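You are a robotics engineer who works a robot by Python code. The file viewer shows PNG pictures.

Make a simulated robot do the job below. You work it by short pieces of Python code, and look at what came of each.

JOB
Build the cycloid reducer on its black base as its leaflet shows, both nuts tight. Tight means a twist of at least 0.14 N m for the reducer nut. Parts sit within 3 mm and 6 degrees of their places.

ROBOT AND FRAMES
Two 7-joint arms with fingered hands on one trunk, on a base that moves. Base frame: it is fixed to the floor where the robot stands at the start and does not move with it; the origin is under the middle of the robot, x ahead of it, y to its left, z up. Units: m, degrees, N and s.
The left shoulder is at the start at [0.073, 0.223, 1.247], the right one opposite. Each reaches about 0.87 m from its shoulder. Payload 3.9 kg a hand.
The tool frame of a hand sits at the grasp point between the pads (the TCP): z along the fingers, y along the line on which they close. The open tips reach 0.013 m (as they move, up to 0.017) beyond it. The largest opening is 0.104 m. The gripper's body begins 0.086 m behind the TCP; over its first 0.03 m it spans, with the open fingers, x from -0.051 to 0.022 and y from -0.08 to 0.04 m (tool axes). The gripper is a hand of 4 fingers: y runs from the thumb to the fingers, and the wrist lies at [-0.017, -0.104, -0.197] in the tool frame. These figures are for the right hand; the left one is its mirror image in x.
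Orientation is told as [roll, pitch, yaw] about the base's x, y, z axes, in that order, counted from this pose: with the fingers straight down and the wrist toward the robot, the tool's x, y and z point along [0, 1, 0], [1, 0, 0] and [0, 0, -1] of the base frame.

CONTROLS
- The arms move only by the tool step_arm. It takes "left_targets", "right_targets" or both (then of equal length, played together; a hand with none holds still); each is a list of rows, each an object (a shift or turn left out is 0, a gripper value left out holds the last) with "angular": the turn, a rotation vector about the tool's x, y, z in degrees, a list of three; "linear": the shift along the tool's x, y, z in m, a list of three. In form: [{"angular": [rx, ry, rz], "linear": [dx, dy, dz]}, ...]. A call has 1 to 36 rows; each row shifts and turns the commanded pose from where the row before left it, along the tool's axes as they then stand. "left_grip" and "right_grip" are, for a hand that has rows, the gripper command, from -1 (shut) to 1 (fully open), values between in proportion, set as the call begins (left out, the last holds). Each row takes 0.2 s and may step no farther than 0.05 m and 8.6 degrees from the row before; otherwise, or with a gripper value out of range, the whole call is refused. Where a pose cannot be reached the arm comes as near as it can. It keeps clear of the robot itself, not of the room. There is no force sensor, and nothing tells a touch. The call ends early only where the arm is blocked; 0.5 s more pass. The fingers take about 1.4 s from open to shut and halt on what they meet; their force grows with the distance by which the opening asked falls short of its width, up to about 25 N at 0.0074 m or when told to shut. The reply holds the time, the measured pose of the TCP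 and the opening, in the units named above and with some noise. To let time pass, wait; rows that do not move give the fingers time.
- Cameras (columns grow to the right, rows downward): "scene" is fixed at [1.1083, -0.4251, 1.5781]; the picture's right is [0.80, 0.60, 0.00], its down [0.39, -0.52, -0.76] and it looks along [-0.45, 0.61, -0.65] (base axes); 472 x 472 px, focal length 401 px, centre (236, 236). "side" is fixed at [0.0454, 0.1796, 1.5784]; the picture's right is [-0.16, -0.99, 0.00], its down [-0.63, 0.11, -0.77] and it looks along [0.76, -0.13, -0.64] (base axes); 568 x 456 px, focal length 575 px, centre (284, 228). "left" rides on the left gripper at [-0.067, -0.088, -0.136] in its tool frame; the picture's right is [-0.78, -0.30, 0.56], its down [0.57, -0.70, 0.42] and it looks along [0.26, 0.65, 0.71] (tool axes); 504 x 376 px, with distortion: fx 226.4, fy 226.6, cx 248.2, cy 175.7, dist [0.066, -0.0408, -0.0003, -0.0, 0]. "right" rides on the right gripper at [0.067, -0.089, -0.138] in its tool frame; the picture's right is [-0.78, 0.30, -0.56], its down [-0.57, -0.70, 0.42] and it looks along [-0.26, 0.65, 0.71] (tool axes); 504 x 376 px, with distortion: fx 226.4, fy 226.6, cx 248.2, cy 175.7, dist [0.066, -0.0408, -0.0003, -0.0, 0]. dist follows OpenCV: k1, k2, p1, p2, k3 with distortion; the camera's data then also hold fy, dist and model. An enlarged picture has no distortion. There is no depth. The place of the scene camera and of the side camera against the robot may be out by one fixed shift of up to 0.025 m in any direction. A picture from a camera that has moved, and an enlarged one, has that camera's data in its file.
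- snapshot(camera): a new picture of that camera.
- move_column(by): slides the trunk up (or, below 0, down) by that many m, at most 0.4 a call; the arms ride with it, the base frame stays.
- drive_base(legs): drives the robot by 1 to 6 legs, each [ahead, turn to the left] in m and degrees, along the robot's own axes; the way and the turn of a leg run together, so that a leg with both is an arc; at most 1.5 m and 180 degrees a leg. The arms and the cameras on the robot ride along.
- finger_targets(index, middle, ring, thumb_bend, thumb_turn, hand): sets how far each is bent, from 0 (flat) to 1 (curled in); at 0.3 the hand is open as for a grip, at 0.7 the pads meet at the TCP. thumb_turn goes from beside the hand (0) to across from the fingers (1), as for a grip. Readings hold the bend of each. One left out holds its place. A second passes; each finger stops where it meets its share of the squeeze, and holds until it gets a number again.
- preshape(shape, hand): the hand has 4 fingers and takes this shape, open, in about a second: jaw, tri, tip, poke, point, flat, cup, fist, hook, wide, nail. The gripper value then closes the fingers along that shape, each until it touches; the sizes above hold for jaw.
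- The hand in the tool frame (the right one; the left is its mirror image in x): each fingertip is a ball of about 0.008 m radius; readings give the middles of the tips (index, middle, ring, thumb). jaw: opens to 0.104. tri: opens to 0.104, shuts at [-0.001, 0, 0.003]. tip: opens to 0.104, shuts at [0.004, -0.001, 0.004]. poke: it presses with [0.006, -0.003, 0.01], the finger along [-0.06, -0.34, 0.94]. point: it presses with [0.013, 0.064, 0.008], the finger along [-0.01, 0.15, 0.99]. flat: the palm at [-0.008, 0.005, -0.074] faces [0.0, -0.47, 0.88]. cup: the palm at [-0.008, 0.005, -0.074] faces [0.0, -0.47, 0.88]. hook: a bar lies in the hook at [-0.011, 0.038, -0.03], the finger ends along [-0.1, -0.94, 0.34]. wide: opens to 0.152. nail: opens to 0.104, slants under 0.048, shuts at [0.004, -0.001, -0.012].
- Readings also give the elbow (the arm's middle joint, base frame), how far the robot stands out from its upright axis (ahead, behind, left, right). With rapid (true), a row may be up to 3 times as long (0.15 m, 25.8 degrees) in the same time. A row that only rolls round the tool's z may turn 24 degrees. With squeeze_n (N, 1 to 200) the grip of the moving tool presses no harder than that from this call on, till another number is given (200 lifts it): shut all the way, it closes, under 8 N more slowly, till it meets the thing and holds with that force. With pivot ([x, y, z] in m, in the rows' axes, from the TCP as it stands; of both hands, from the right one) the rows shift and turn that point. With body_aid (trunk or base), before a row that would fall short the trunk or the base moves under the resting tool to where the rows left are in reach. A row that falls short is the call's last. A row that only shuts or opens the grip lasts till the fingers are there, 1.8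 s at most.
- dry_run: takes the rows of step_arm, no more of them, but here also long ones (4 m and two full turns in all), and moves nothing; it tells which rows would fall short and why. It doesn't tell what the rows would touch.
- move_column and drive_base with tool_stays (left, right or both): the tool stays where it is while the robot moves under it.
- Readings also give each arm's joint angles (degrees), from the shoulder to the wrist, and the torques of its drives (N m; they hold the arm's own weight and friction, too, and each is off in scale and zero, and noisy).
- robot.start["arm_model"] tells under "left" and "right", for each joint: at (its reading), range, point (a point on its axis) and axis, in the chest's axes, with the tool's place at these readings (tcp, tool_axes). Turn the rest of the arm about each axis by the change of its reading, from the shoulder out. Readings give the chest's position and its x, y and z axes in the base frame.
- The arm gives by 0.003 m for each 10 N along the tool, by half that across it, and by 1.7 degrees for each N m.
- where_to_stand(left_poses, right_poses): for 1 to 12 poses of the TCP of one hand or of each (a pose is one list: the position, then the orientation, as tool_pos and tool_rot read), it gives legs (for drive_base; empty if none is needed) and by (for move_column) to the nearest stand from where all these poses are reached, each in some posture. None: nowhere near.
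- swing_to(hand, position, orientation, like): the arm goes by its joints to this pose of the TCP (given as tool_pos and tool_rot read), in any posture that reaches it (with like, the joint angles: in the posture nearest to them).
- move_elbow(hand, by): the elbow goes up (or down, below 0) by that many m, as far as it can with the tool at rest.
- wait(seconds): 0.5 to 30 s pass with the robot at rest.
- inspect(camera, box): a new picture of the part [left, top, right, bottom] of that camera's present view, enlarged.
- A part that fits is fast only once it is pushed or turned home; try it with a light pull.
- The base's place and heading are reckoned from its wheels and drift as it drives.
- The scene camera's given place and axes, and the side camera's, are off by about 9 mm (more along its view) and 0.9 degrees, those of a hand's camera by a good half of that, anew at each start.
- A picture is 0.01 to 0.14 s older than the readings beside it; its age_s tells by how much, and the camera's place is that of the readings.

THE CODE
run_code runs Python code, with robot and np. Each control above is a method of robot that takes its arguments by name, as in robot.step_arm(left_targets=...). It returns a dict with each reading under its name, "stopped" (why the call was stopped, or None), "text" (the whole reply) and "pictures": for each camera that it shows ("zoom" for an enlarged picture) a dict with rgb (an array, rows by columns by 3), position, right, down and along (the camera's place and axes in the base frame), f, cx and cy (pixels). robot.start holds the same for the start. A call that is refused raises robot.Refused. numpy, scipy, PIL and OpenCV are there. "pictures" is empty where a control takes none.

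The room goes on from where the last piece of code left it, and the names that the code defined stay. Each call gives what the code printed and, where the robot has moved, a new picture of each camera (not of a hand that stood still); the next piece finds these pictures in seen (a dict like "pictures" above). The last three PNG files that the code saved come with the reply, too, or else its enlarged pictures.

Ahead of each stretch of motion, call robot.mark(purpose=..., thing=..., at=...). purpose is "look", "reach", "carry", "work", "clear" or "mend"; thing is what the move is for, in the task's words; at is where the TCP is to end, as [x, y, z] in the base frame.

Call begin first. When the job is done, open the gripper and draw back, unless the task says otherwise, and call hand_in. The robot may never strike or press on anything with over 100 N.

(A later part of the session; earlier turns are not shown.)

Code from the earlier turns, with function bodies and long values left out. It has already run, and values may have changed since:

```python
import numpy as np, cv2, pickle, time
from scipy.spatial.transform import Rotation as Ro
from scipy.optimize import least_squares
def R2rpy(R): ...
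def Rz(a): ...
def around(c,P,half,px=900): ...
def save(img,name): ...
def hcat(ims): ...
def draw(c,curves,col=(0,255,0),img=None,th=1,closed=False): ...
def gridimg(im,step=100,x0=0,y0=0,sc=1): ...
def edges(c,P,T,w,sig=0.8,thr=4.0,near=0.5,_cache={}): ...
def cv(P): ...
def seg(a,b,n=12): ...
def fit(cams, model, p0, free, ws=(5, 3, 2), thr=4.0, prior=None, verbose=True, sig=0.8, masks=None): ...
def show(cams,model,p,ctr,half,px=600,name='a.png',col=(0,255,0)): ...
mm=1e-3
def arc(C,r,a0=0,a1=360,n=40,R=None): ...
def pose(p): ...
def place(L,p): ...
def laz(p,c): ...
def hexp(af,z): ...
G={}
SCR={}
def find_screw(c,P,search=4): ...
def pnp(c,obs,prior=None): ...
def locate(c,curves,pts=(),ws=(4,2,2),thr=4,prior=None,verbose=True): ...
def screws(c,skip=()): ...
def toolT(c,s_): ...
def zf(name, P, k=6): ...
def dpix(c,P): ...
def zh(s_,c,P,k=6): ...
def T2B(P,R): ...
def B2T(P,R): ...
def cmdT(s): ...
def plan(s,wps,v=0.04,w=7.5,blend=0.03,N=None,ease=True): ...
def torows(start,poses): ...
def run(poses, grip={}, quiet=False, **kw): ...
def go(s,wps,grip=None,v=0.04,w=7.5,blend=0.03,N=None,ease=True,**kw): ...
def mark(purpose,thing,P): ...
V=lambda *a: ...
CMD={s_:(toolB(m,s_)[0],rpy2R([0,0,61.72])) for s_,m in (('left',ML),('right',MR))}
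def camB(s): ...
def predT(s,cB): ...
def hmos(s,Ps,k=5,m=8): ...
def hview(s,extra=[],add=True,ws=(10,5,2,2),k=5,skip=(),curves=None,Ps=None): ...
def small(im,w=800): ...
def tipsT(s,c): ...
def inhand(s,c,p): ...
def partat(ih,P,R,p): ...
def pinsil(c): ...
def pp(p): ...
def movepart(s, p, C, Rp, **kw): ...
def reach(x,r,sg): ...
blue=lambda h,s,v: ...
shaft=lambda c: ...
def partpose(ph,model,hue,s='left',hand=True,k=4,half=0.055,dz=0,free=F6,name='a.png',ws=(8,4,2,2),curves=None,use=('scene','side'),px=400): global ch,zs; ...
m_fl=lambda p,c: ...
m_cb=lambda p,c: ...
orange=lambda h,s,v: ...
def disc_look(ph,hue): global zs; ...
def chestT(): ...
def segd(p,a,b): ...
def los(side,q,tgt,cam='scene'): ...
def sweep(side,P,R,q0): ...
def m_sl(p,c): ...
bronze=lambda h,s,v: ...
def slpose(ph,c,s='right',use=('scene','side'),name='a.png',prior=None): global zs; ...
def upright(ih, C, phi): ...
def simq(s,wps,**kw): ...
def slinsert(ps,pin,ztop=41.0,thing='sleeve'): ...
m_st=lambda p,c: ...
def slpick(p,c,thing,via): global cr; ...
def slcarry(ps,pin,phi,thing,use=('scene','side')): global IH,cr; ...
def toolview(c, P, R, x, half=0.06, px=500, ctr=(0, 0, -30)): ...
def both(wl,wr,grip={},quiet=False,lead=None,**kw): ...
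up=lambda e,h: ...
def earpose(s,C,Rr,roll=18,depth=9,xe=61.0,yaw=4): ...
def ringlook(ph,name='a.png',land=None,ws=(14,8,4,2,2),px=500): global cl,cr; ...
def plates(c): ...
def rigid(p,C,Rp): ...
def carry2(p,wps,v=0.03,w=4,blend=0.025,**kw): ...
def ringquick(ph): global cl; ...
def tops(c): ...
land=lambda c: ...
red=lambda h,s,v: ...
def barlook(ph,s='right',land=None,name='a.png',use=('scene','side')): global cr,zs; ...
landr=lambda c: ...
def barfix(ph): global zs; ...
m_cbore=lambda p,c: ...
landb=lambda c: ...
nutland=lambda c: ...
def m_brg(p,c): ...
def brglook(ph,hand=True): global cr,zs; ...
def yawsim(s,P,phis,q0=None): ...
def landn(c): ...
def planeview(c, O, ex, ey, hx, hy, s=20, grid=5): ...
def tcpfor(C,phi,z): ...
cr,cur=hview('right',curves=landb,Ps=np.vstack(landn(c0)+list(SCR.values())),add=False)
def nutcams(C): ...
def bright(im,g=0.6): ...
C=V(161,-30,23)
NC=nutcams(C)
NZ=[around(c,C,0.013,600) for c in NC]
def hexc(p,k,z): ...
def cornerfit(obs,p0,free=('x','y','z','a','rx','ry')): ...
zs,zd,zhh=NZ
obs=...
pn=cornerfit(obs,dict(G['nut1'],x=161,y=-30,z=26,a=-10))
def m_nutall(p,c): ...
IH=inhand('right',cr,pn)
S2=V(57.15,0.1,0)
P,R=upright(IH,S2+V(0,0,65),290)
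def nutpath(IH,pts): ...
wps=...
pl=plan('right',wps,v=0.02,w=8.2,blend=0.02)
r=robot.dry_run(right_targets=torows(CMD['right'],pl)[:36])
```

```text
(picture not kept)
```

```python
wps=nutpath(IH,[(V(158,-30,55),98),(V(130,-20,80),146),(V(95,-9,84),198),(V(66,-1,80),246),(S2+V(0,0,72),272),(S2+V(0,0,65),280)])
mark('carry','nut',wps[-1][0])
go('right',wps,v=0.02,w=8.2,blend=0.02)
def look(s='right',extra=None):
    c0=predT(s,camB(s)); return hview(s,curves=landb,Ps=np.vstack(landb(c0)+list(SCR.values())),add=False)
cr,cur=look()
save(small(draw(cr,cur),1200),'b.png')
Pt,Rt=toolT(cr,'right'); pn=partat(IH,Pt,Rt,pn); print(pp(pn))
def m_nutstud(p,c): return m_nutall(p,c)+[arc(SS+V(0,0,54),3*mm,n=20),arc(SS+V(0,0,45),4.2*mm,n=24)]
SS=S2; C=SS+V(0,0,58); NC=nutcams(C)
save(bright(show(NC,m_nutstud,pn,C,0.018,600,None)),'a.png')
```

```text
right t 202.1 stopped None cmdT [54.2 -3.5 57.1] read-cmd [ 0.4  1.6 -1. ] [-0.34 -0.09  0.08] w 0.0068 q [76.8, 26.8, -76.7, 77.7, 108.8, -104.4, -124.8]
   tips [[7.4, 9.4, -11.8], [-11.4, -2.7, -55.2], [-29.6, -4.7, -61.9], [1.5, -14.7, -13.4]] bend [0.75, 0.99, 1.0, 0.5, 1.0] tq [22.82, 3.86, 10.96, 1.2, -0.39, -0.33, 0.16]
locate: shift [-1.47  0.09  0.22] turn [0.05 0.04 0.26] n 264 0 med 0.61 sd [0.11 0.16 0.15]
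right seen-cmd [-0.26  1.07 -0.41] [-0.2  -0.15  0.21]  camread-cmd [ 0.88  1.07 -0.58] [-0.25 -0.2  -0.05]
{'x': 56.86, 'y': 1.21, 'z': 64.59, 'a': -160.27, 'rx': -0.2, 'ry': -0.15}
at 202 s; pictures: scene, right, side, b.png, a.png
```

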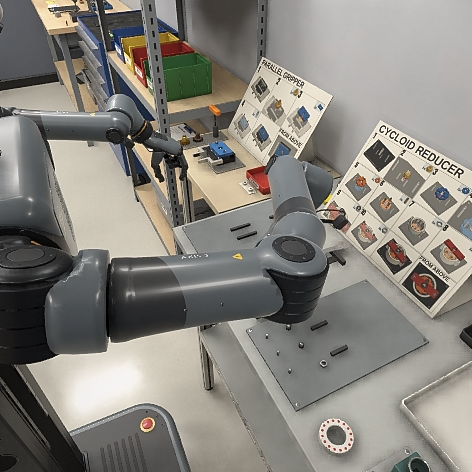

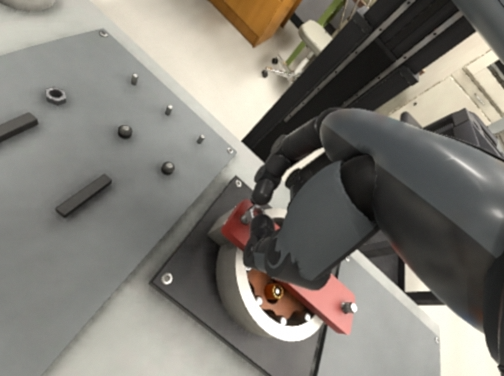

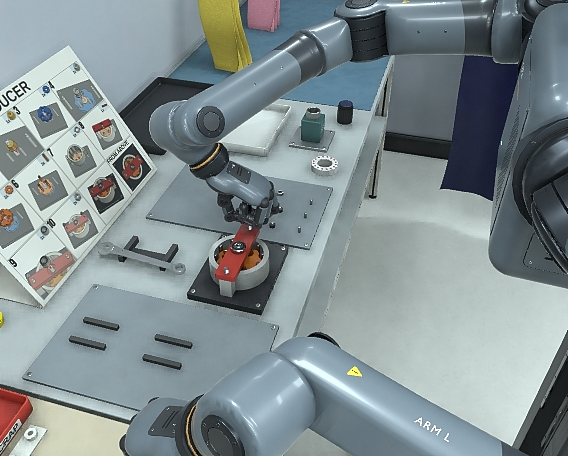

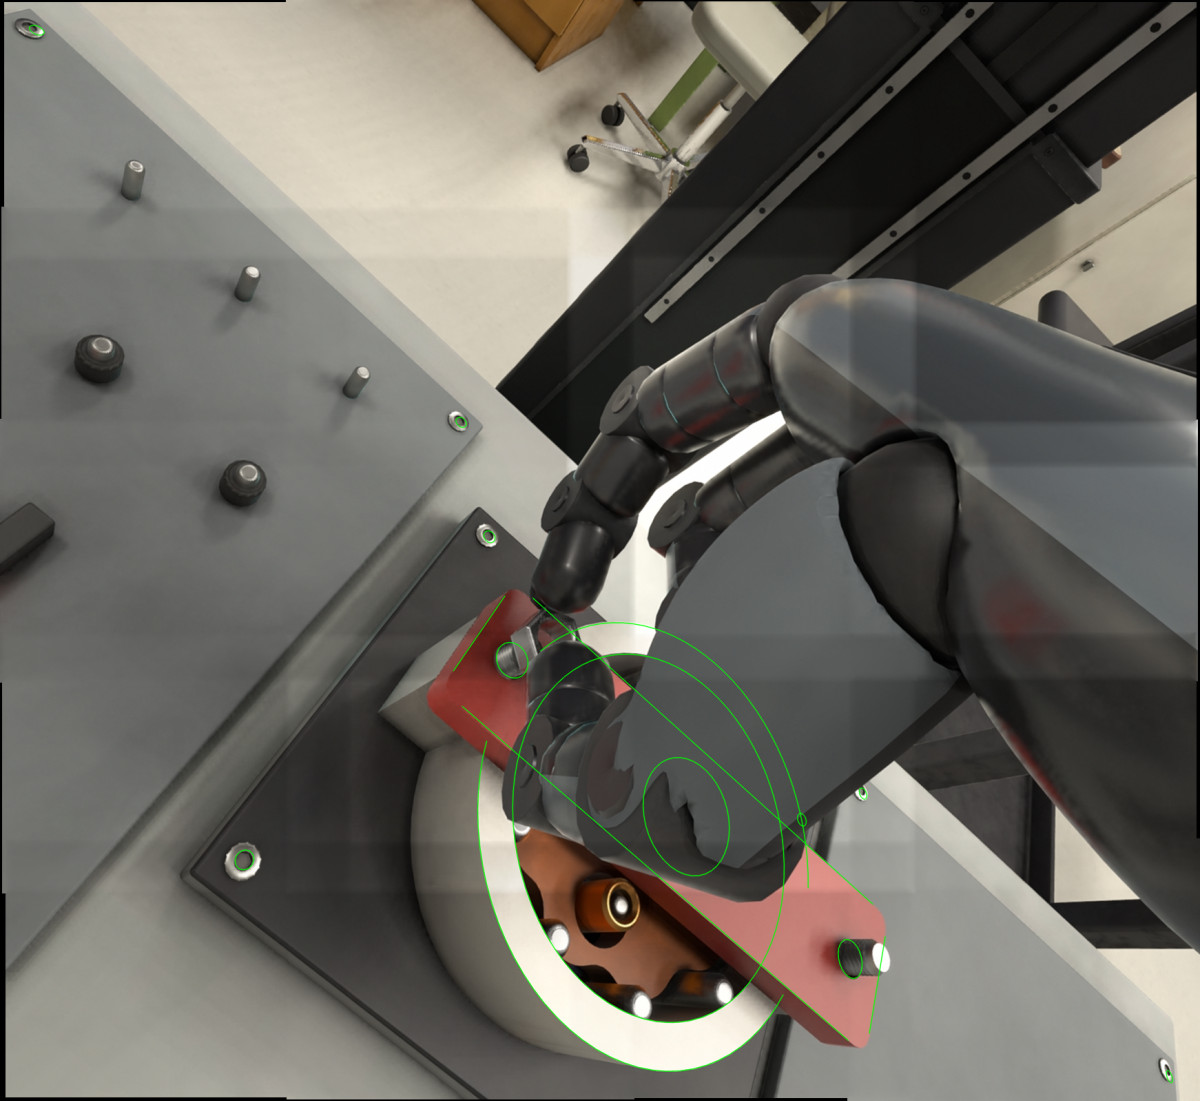

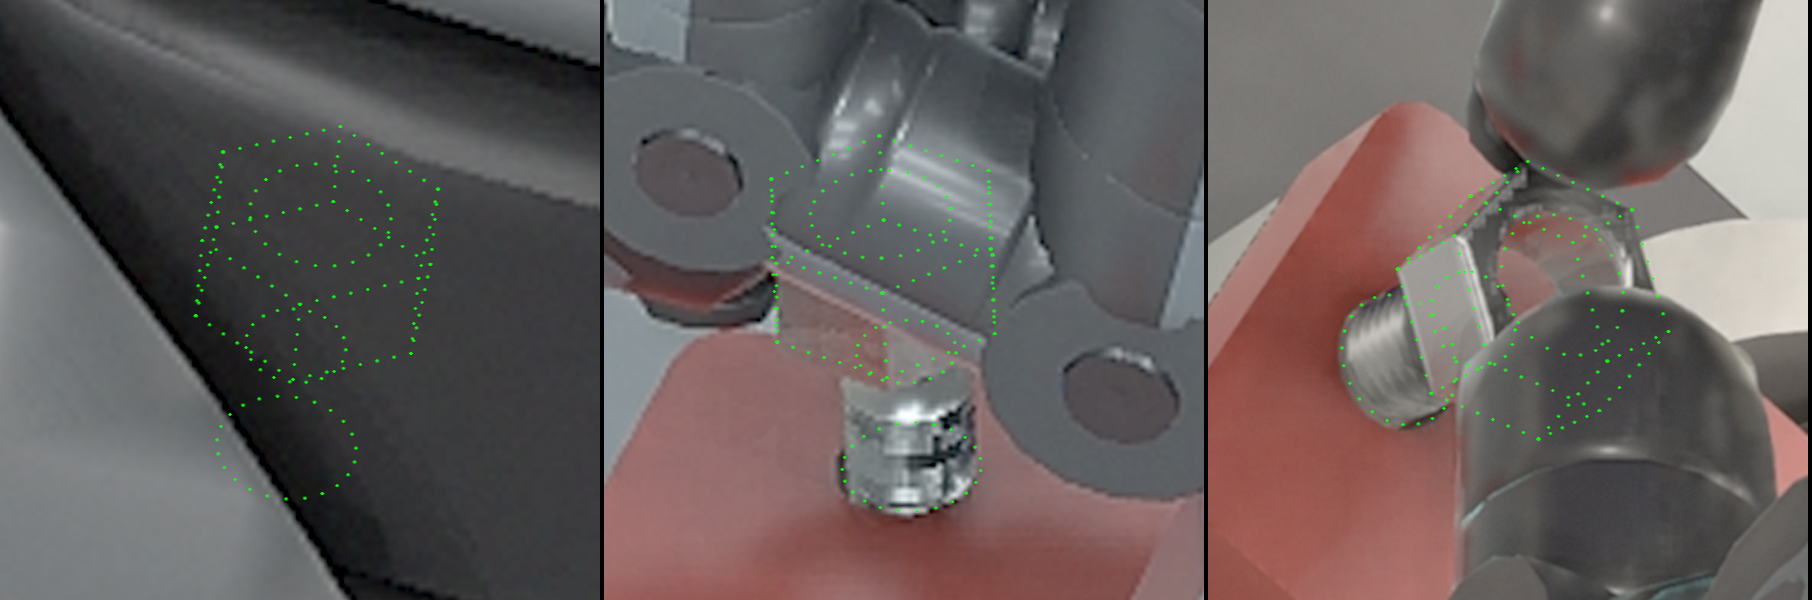

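```python
P,R=cmdT('right'); P=P+V(0.3,-1.15,0)
mark('carry','nut',P-V(0,0,6))
go('right',[(P-V(0,0,1.5),R),(P-V(0,0,3.6),R)],v=0.002,blend=0.001)
def nutlook(half=0.018):
    global cr,cur,pn,NC
    cr,cur=look(); Pt,Rt=toolT(cr,'right'); pn=partat(IH,Pt,Rt,pn); print('nut if rigid',pp(pn))
    C=SS+V(0,0,55); NC=nutcams(C)
    save(bright(show(NC,m_nutstud,pn,C,half,600,None)),'a.png')
nutlook()
```

```text
right t 203.0 stopped None cmdT [54.5 -4.7 53.5] read-cmd [ 0.2  1.5 -0.8] [-0.04 -0.04 -0.12] w 0.0068 q [76.5, 26.7, -76.8, 77.6, 108.5, -104.2, -124.7]
   tips [[7.4, 9.4, -11.8], [-11.4, -2.7, -55.2], [-29.6, -4.7, -61.9], [1.5, -14.7, -13.4]] bend [0.75, 0.99, 1.0, 0.5, 1.0] tq [22.74, 3.45, 10.77, 1.21, -0.32, -0.33, 0.11]
locate: shift [-1.47 -0.8   1.55] turn [0.24 0.01 0.25] n 254 0 med 0.53 sd [0.09 0.14 0.14]
right seen-cmd [-0.64  1.38 -1.06] [ 0.12 -0.21  0.19]  camread-cmd [ 0.44  1.8  -2.21] [-0.12 -0.22 -0.05]
nut if rigid {'x': 56.77, 'y': 0.33, 'z': 60.36, 'a': -160.29, 'rx': 0.12, 'ry': -0.21}
at 203 s; pictures: scene, right, side, a.png
```

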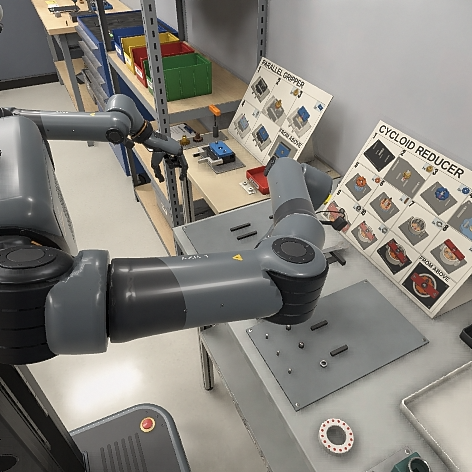

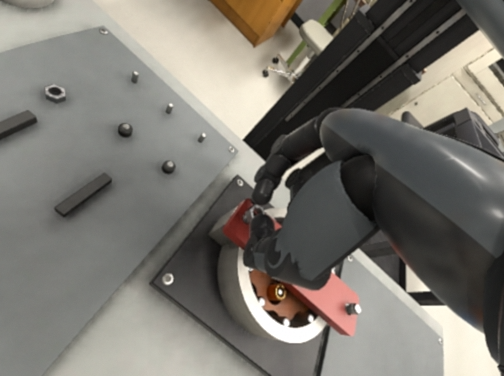

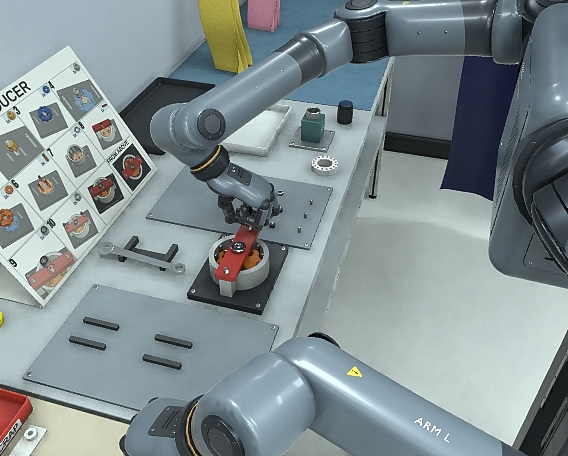

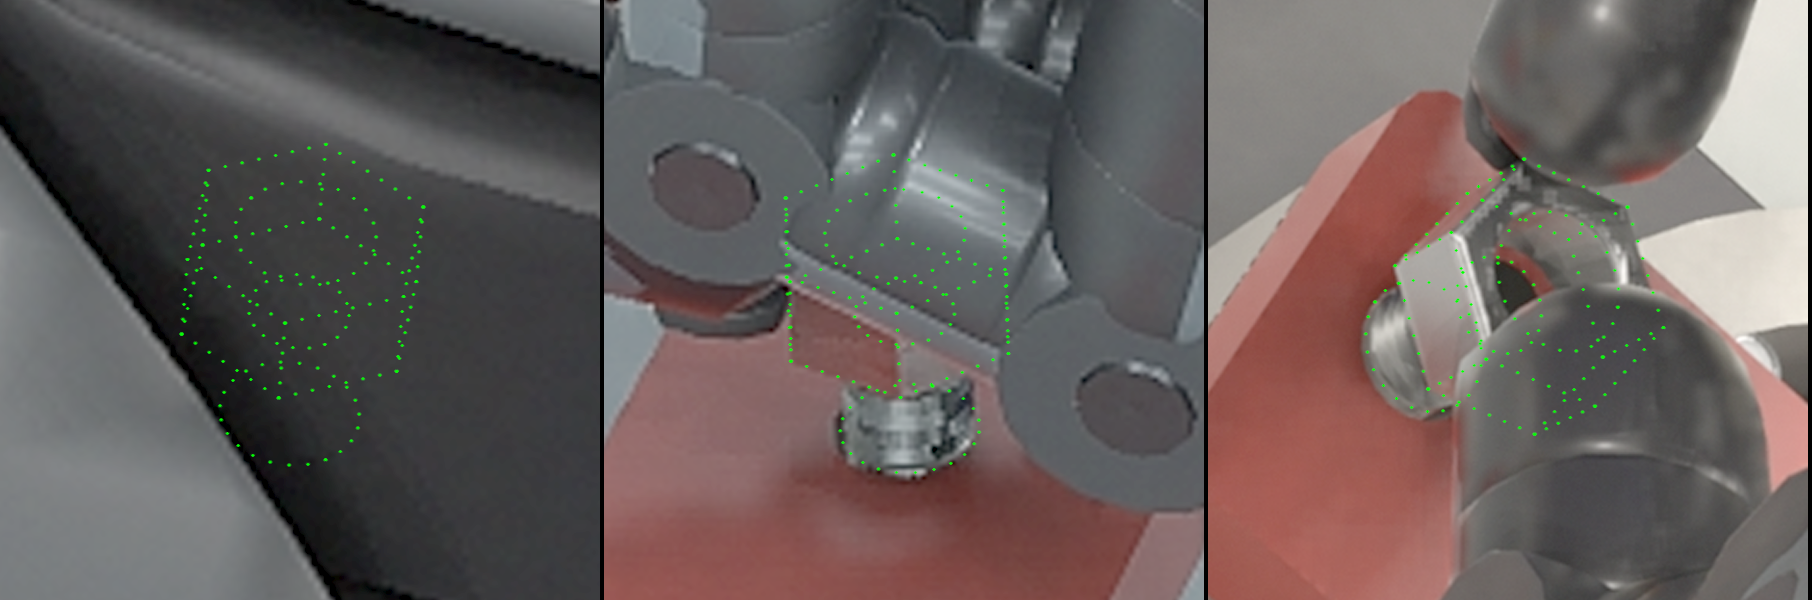

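```python
P,R=cmdT('right')
go('right',[(P+V(0.3,-0.15,-3.0),R)],v=0.0012)
nutlook()
```

```text
right t 204.3 stopped None cmdT [54.8 -4.8 50.5] read-cmd [ 0.1  2.  -0.9] [-0.04 -0.04 -0.12] w 0.0067 q [76.1, 26.8, -76.9, 77.9, 108.2, -103.9, -124.7]
   tips [[8.1, 7.8, -12.2], [-11.4, -2.7, -55.2], [-29.6, -4.7, -61.9], [1.5, -14.7, -13.4]] bend [0.75, 0.99, 1.0, 0.5, 1.0] tq [22.1, 3.04, 9.75, 0.96, -0.1, -0.47, 0.13]
locate: shift [-0.25  0.29  0.97] turn [-0.05  0.09  0.12] n 186 0 med 0.61 sd [0.13 0.15 0.16]
right seen-cmd [ 1.44  0.23 -1.31] [-0.12 -0.17  0.05]  camread-cmd [ 1.69  0.17 -2.43] [-0.06 -0.25 -0.07]
nut if rigid {'x': 59.16, 'y': -0.95, 'z': 57.1, 'a': -160.43, 'rx': -0.12, 'ry': -0.17}
at 204 s; pictures: scene, right, side, a.png
```

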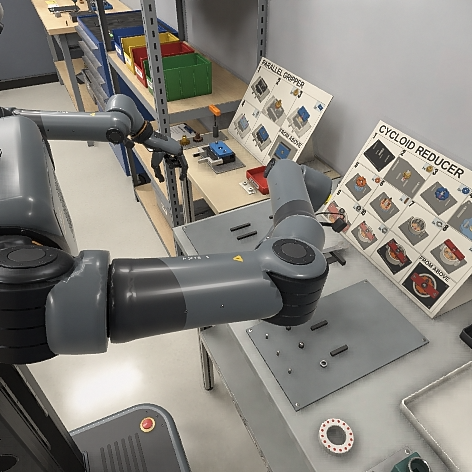

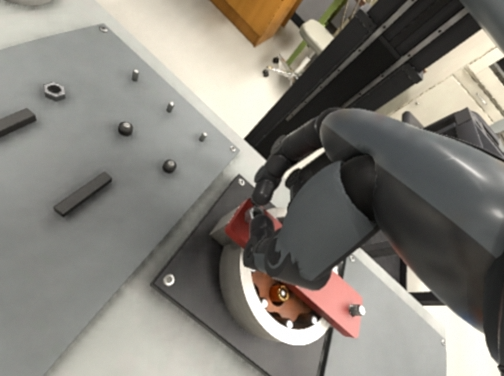

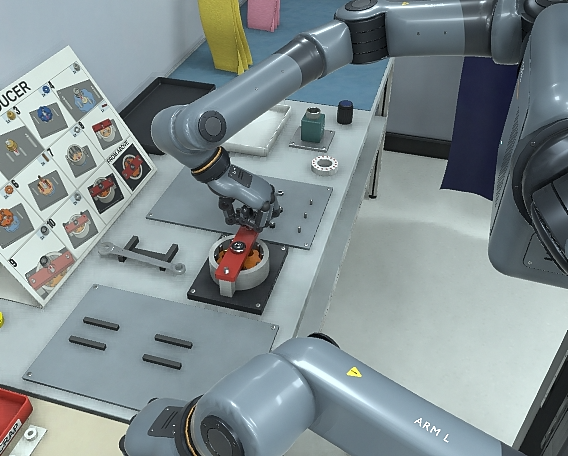

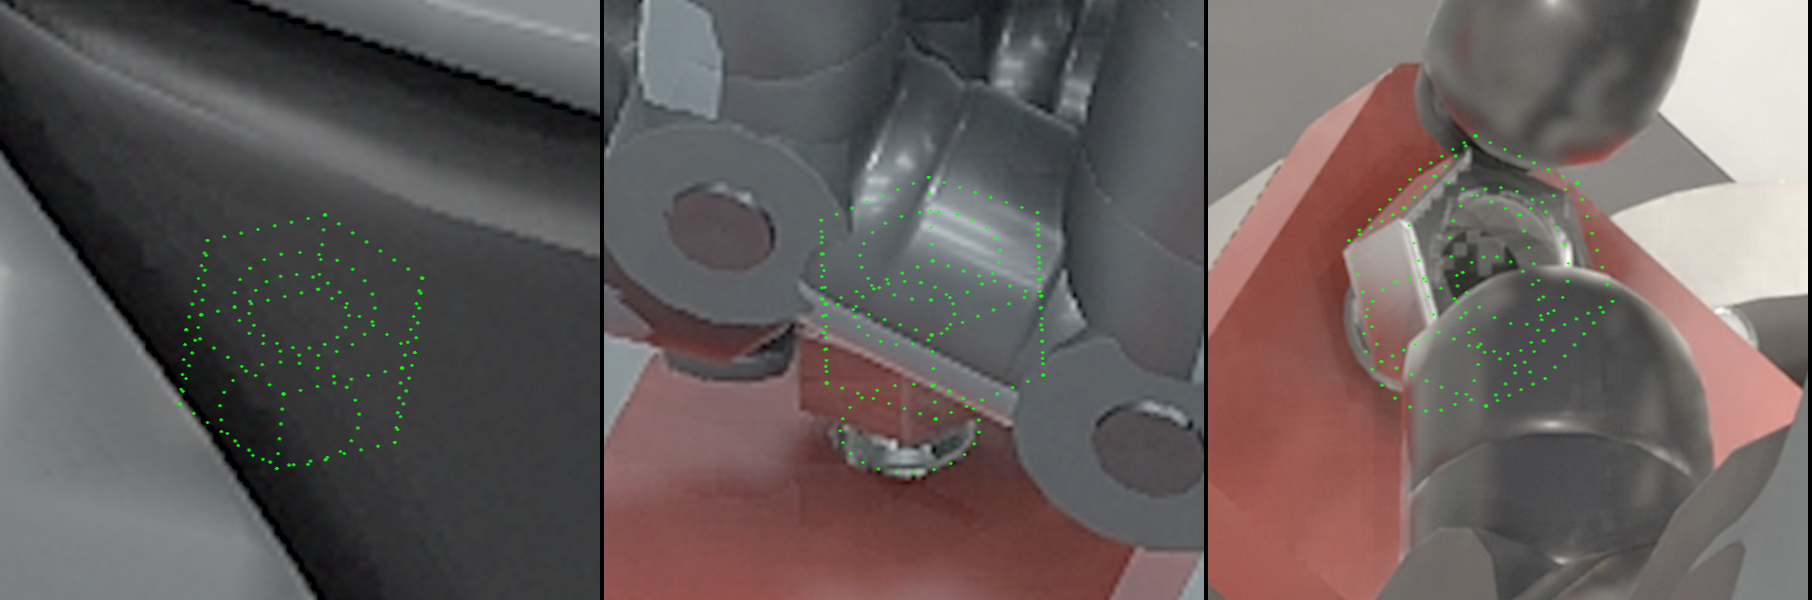

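```python
HPOLY=np.array([(243,205),(248,178),(268,135),(318,104),(345,101),(420,120),(504,155),(520,390),(470,380),(432,320),(376,240),(328,296),(298,296),(238,270),(238,232)],np.float32)
def unmasked(c,curves,poly=HPOLY):
    out=[]
    for L in curves:
        L=np.asarray(L); q=(L-c.pos)@c.R.T
        if (q[:,2]<0.02).any(): continue
        uv=dpix(c,L); ok=np.array([cv2.pointPolygonTest(poly,(float(u),float(v)),False)<0 and 3<u<501 and 3<v<373 for u,v in uv])&(np.hypot(q[:,0],q[:,1])<1.5*q[:,2])
        i=0
        while i<len(L):
            if ok[i]:
                j=i
                while j<len(L) and ok[j]: j+=1
                if j-i>=3: out.append(L[i:j])
                i=j
            else: i+=1
    return out
def land2(c):
    L=landb(c); out=[]
    for l in L:   # drop the rims that the nuts, studs and bearing hide
        m=l.mean(0)
        if np.ptp(l[:,0])<0.03 and np.ptp(l[:,1])<0.03 and np.allclose(l[0],l[-1],atol=2e-3): continue
        out.append(l)
    return out
def look(s='right',prev=None,vb=True):
    c0=predT(s,camB(s)); c,cB=hmos(s,np.vstack(landb(c0)+list(SCR.values())),5)
    best=None
    for ws in ((16,8,4,2,2),(8,4,2,2)):
        cur=unmasked(c,land2(c)+screws(c,()))
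        k=locate(c,cur,ws=ws,prior=(0.002,0.006),verbose=False)
        L=[cv(q) for q in cur]; Pp=np.vstack([l[0] for l in L]); Tt=np.vstack([l[1] for l in L])
        uv,n,ok=edges(k,Pp,Tt,2); e=np.abs(((k.proj(Pp)-uv)*n).sum(1)); sc=(ok&(e<0.9)).sum()
        if best is None or sc>best[0]: best=(sc,k,cur,len(Pp))
    sc,c,cur,n=best
    P,R=toolT(c,s); Pc,Rc=cmdT(s)
    if vb: print('inliers',sc,'of',n,'seen-cmd',np.round((P-Pc)*1000,2),np.round(np.degrees(Ro.from_matrix(R@Rc.T).as_rotvec()),2),'seen',np.round(P*1000,2))
    return c,cur
nutlook()
save(small(draw(cr,cur),1200),'b.png')
```

```text
inliers 101 of 206 seen-cmd [1.46 0.93 0.62] [ 0.92 -0.21 -0.25] seen [56.25 -3.89 51.12]
nut if rigid {'x': 59.19, 'y': -0.42, 'z': 59.09, 'a': -160.73, 'rx': 0.92, 'ry': -0.21}
at 204 s; pictures: a.png, b.png
```

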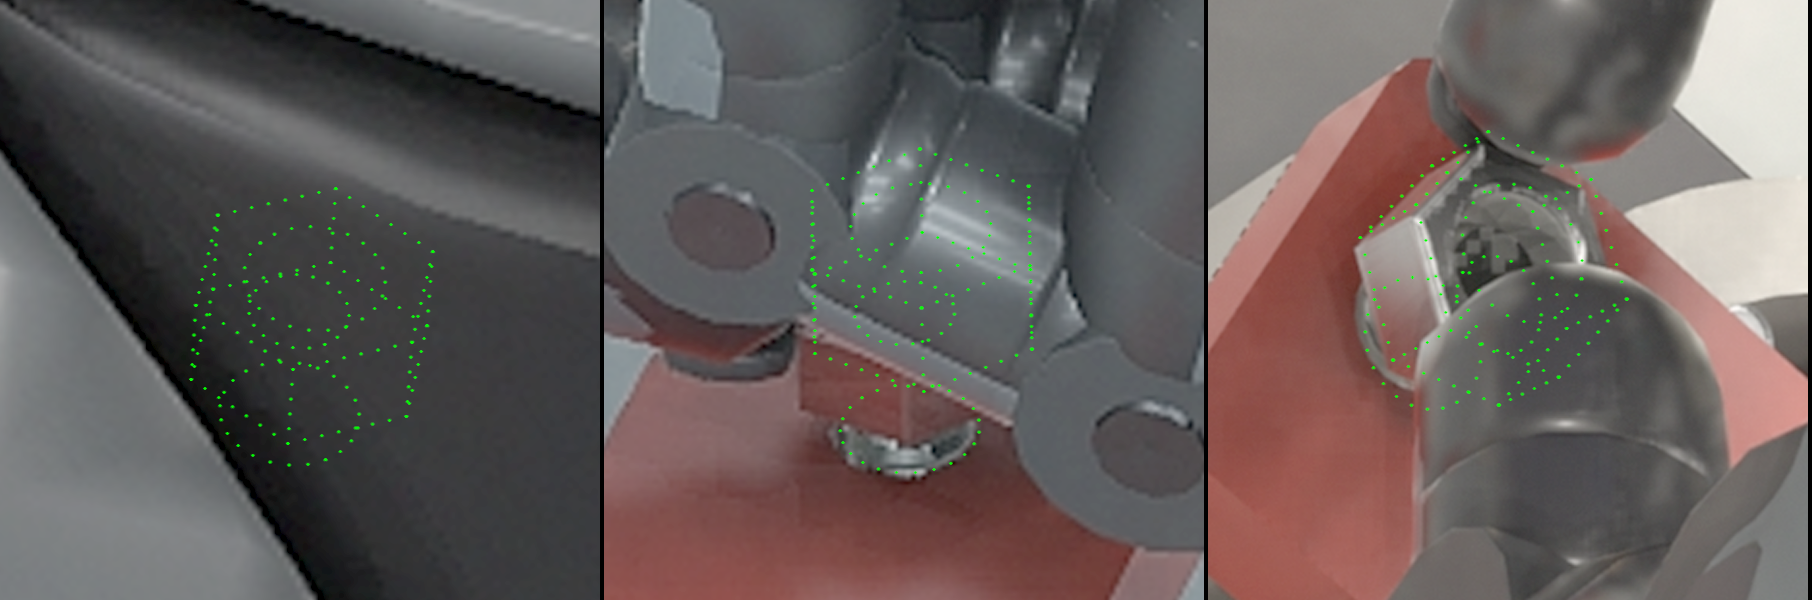

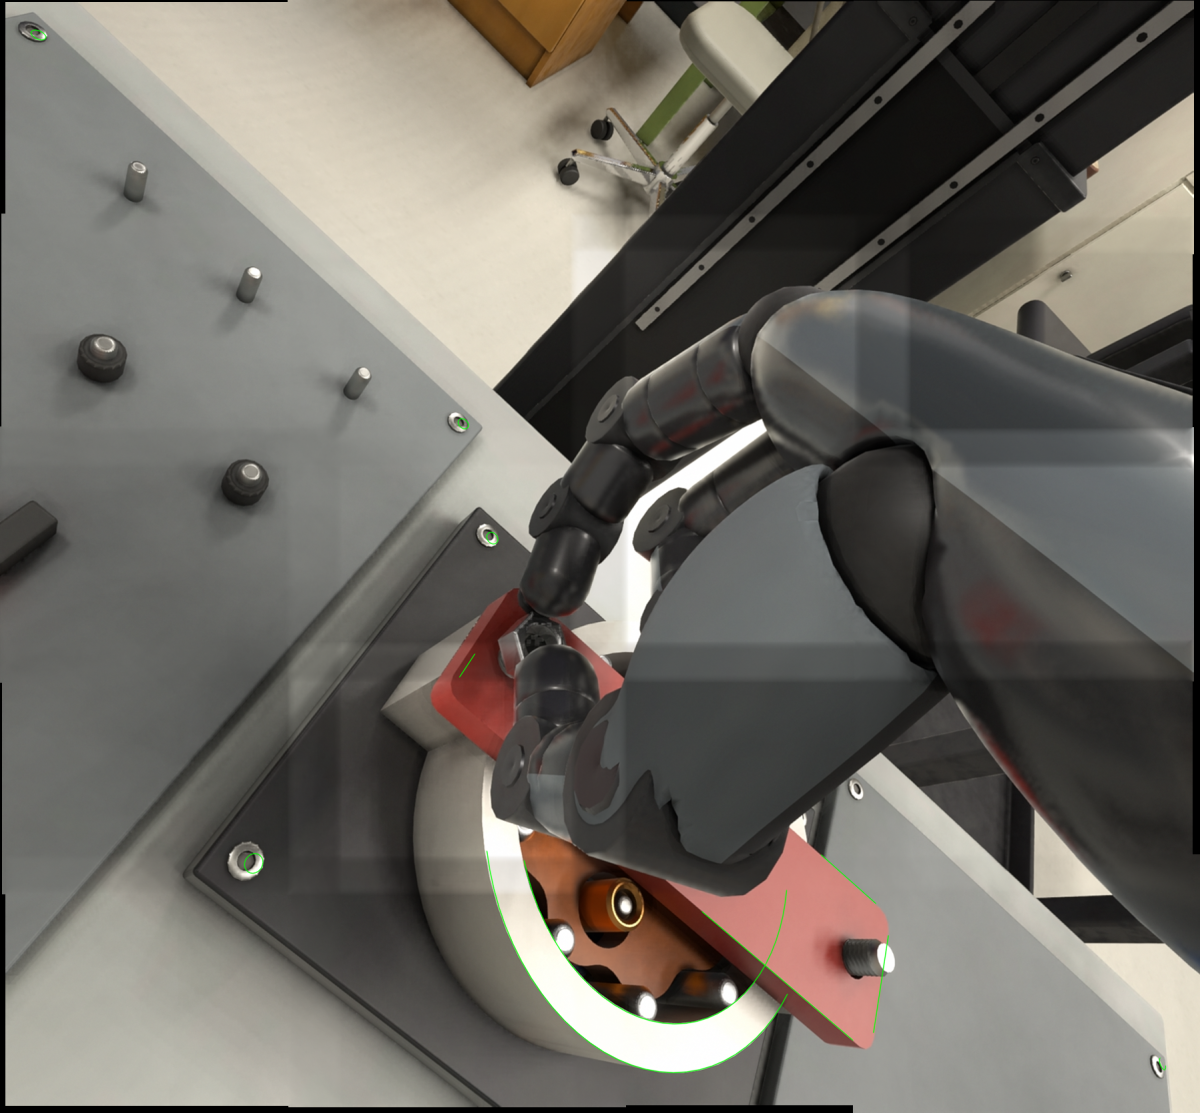

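```python
def seenpt(c,P):
    q=(P-c.pos)@c.R.T
    if q[2]<0.02 or np.hypot(q[0],q[1])>1.45*q[2]: return False
    u,v=dpix(c,P[None])[0]
    return 6<u<498 and 6<v<370 and cv2.pointPolygonTest(HPOLY,(float(u),float(v)),True)<-3
def hiddenby(c,P):
    # line of sight through the ring or bar?
    for t in np.linspace(0.02,1,80):
        Q=(P+(c.pos-P)*t)*1000
        if (np.hypot(Q[0],Q[1])<53 and Q[2]<36) or (abs(Q[0])<69 and abs(Q[1])<19 and 34<Q[2]<47) or (abs(Q[0])<69 and abs(Q[1])<12 and Q[2]<36): return True
    return False
def look(s='right',vb=True):
    c0=predT(s,camB(s)); c,cB=hmos(s,np.vstack(landb(c0)+list(SCR.values())),5)
    obs=[];names=[]
    for k,P in SCR.items():
        if seenpt(c,P) and not hiddenby(c,P):
            uv,sc=find_screw(c,P,6)
            if sc>0.45: obs.append((P,uv)); names.append((k,round(sc,2)))
    k,r=pnp(c,obs,prior=(0.002,0.005)) if obs else (c,[])
    keep=[i for i in range(len(obs)) if np.linalg.norm(r[i])<2.5]; obs=[obs[i] for i in keep]
    cur=unmasked(k,land2(k))
    k=locate(k,cur,pts=obs,ws=(6,3,2,2),prior=(0.002,0.006),verbose=False)
    L=[cv(q) for q in cur]; Pp=np.vstack([l[0] for l in L]); Tt=np.vstack([l[1] for l in L])
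    uv,n,ok=edges(k,Pp,Tt,2); e=np.abs(((k.proj(Pp)-uv)*n).sum(1)); sc=(ok&(e<0.9)).sum()
    P,R=toolT(k,s); Pc,Rc=cmdT(s)
    if vb: print([names[i] for i in keep],np.round([np.linalg.norm(k.proj(a)-b) for a,b in obs],1),'inliers',sc,'of',len(Pp),'\n seen-cmd',np.round((P-Pc)*1000,2),np.round(np.degrees(Ro.from_matrix(R@Rc.T).as_rotvec()),2),'seen',np.round(P*1000,2))
    return k,cur+[o[0] for o in obs]
nutlook()
save(small(draw(cr,cur),1000),'b.png')
```

```text
[('C1', 0.69), ('C2', 0.55), ('B2', 0.67), ('B3', 0.72)] [ 4.1 14.5  2.4  4.8] inliers 74 of 91 
 seen-cmd [-0.44  1.08 -1.71] [-0.16  0.08  0.43] seen [54.35 -3.73 48.79]
nut if rigid {'x': 57.29, 'y': -0.07, 'z': 56.68, 'a': -160.05, 'rx': -0.16, 'ry': 0.08}
at 204 s; pictures: a.png, b.png
```

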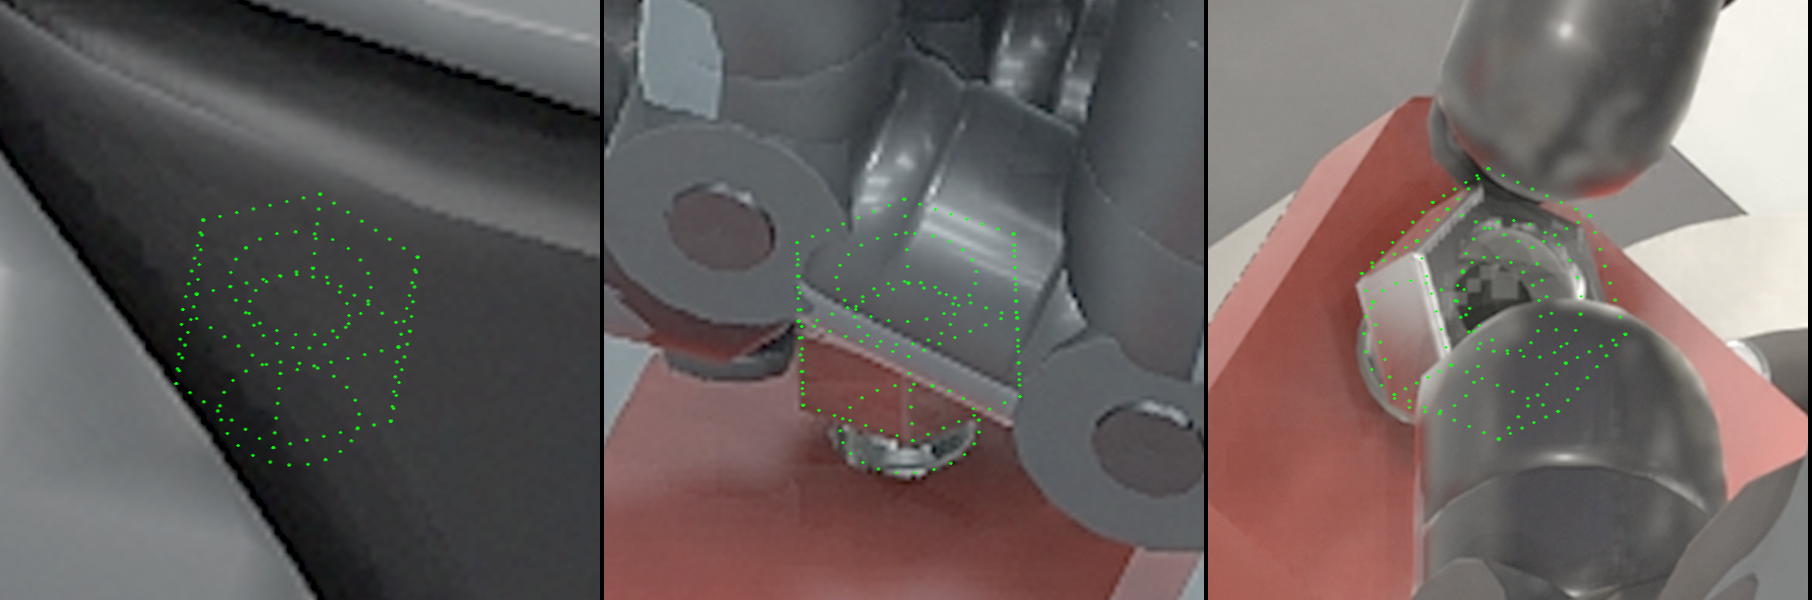

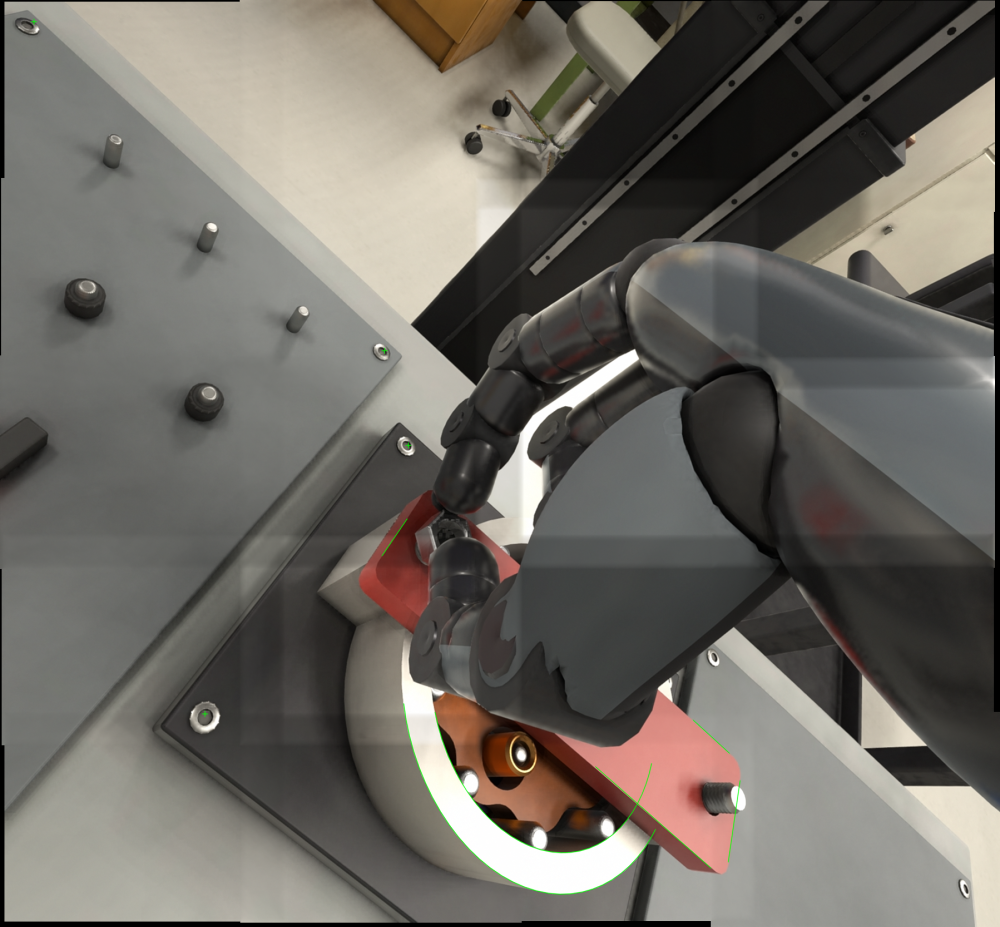

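```python
def turnposes(s,C0,C1,dphi,dz,step=8.2):
    P,R=cmdT(s); n=int(np.ceil(abs(dphi)/step))+1; x=np.ones(n); x[0]=0.5; x[-1]=0.5; u=np.cumsum(x)/x.sum(); out=[]
    for t in u:
        Q=Rz(dphi*t); C=C0+(C1-C0)*t; out.append(T2B(C+Q@(P-C0)+V(0,0,dz*t),Q@R))
    return out
ps=turnposes('right',S2+V(0.3,-1.0,0),S2+V(0.2,-0.6,0),-210,-1.0); print(len(ps))
mark('work','nut',B2T(*ps[-1])[0])
run({'right':ps})
nutlook()
```

```text
27
right t 210.1 stopped None cmdT [61.6  1.6 49.5] read-cmd [0.6 0.3 0.9] [-0.16  0.09  0.38] w 0.0067 q [51.8, 43.9, -75.1, 120.6, 25.8, -92.2, 104.2]
   tips [[8.1, 7.8, -12.2], [-11.4, -2.7, -55.2], [-29.6, -4.7, -61.9], [0.3, -14.9, -13.1]] bend [0.75, 0.99, 1.0, 0.5, 1.0] tq [17.42, 2.3, 11.35, 4.63, -1.43, 0.05, 0.19]
[('A3', 0.86), ('C2', 0.62), ('C4', 0.85), ('B2', 0.55), ('B3', 0.74), ('B4', 0.69)] [1.3 1.8 1.5 0.7 1.  2.3] inliers 126 of 213 
 seen-cmd [-0.02  0.45 -0.08] [-0.1  -0.01  0.88] seen [61.59  2.01 49.41]
nut if rigid {'x': 57.24, 'y': 0.31, 'z': 57.32, 'a': -9.6, 'rx': -0.1, 'ry': -0.01}
at 210 s; pictures: scene, right, side, a.png
```

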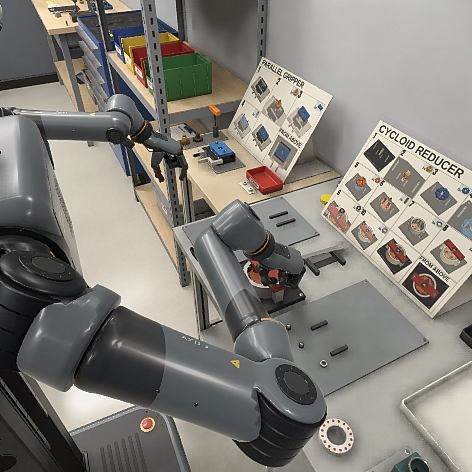

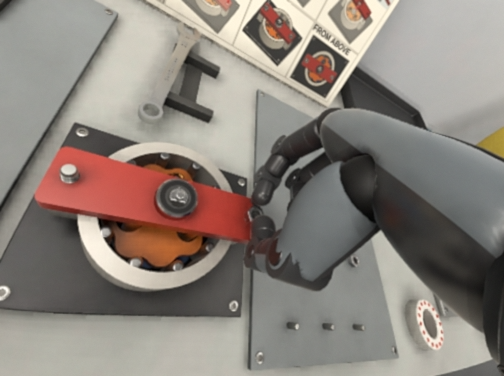

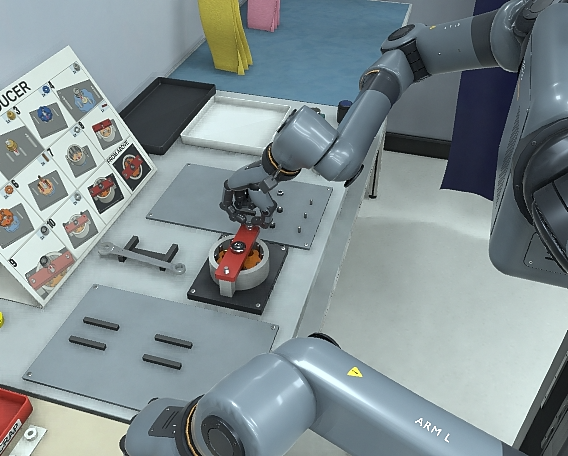

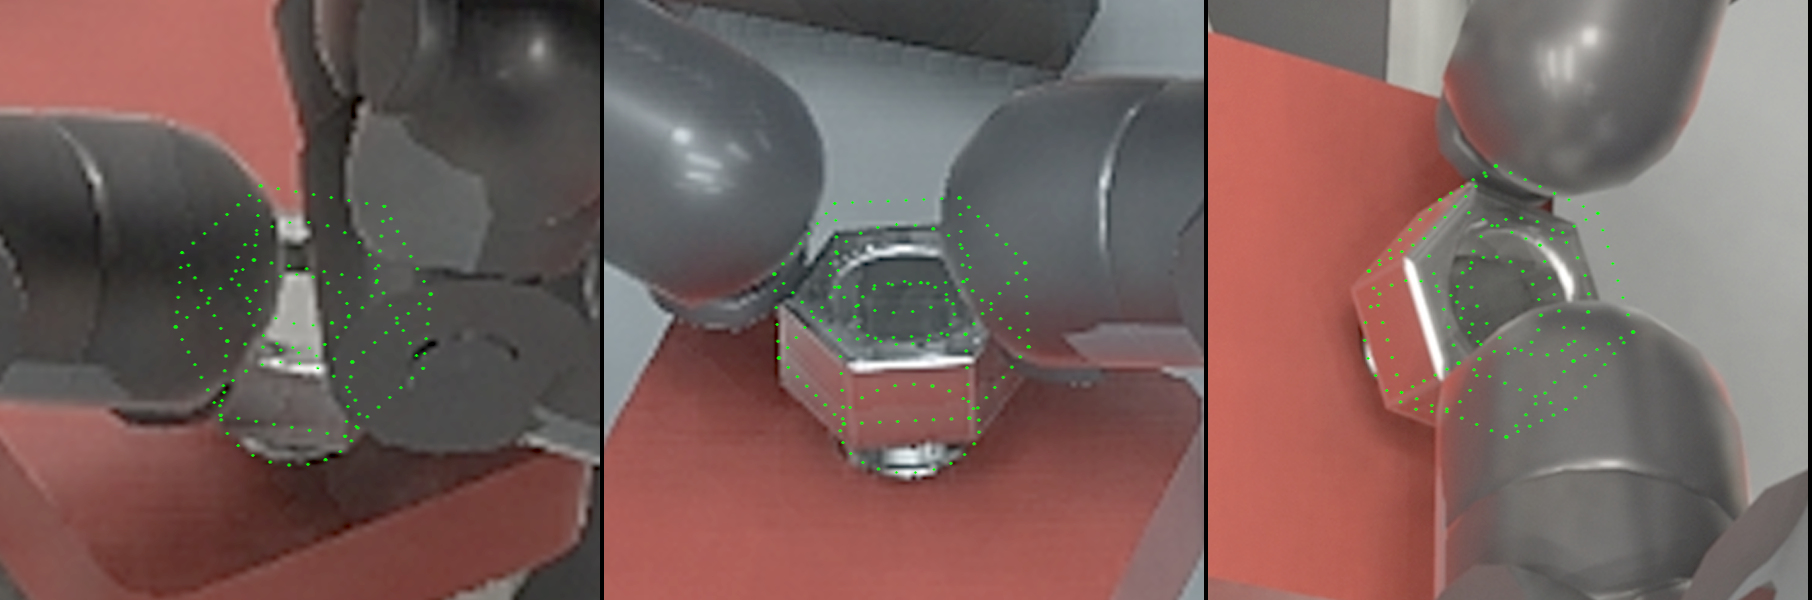

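```python
def m_nv(p,c):
    # visible edges of an upright nut on a stud
    a=laz(p.get('_f',p),c); H=hexp(13,0); L=[]
    for i in range(6):
        u,v=H[i]*0.85+H[i+1]*0.15,H[i]*0.15+H[i+1]*0.85
        k=np.cos(np.radians(30+60*i-a))
        if k<-0.15: L.append(seg(u,v,8))
        if k>0.15: L+=[seg(u,v,8)-[0,0,6.5],seg(u,v,8)]
        k=np.cos(np.radians(60*i-a))
        if k>-0.1: L.append(seg(H[i]-[0,0,1],H[i]-[0,0,5.5],6))
    return place(L,p)
def tipmask(c,TP,extra=1.0):
    m=np.ones(c.img.shape[:2],np.uint8)
    for i,r in ((0,8.0),(3,9.0)):
        u,v=c.proj(TP[i]); d=(TP[i]-c.pos)@c.R[2]; cv2.circle(m,(int(u),int(v)),int((r+extra)*mm*c.f/d),0,-1)
    return m>0
def nutfit(z,a,use=(1,2),free=('z','a'),ws=(4,2,2)):
    TP=tipsT('right',cr); cams=[NC[i] for i in use]
    p=dict(G['nut1'],x=SS[0]*1000,y=SS[1]*1000,z=z,a=a,rx=0,ry=0)
    p=fit(cams,m_nv,p,list(free),ws=ws,masks=[tipmask(c,TP) for c in cams])
    save(bright(show(NC,m_nv,p,SS+V(0,0,52),0.016,600,None)),'a.png')
    return p
for use in ((1,),(2,),(1,2)): pf=nutfit(55.3,-9.6,use)
print(np.round(tipsT('right',cr)*1000,1))
```

```text
{'z': 55.47, 'a': -7.32} n [61] med 0.1 in 0.9
{'z': 55.27, 'a': -6.93} n [40] med 0.26 in 0.72
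{'z': 55.36, 'a': -6.92} n [62, 36] med 0.25 in 0.84
[[ 57.1  12.4  61.5]
 [ 74.   -2.6 104.3]
 [ 90.9 -10.3 110.4]
 [ 57.  -11.6  63.2]]
at 210 s; pictures: a.png
```

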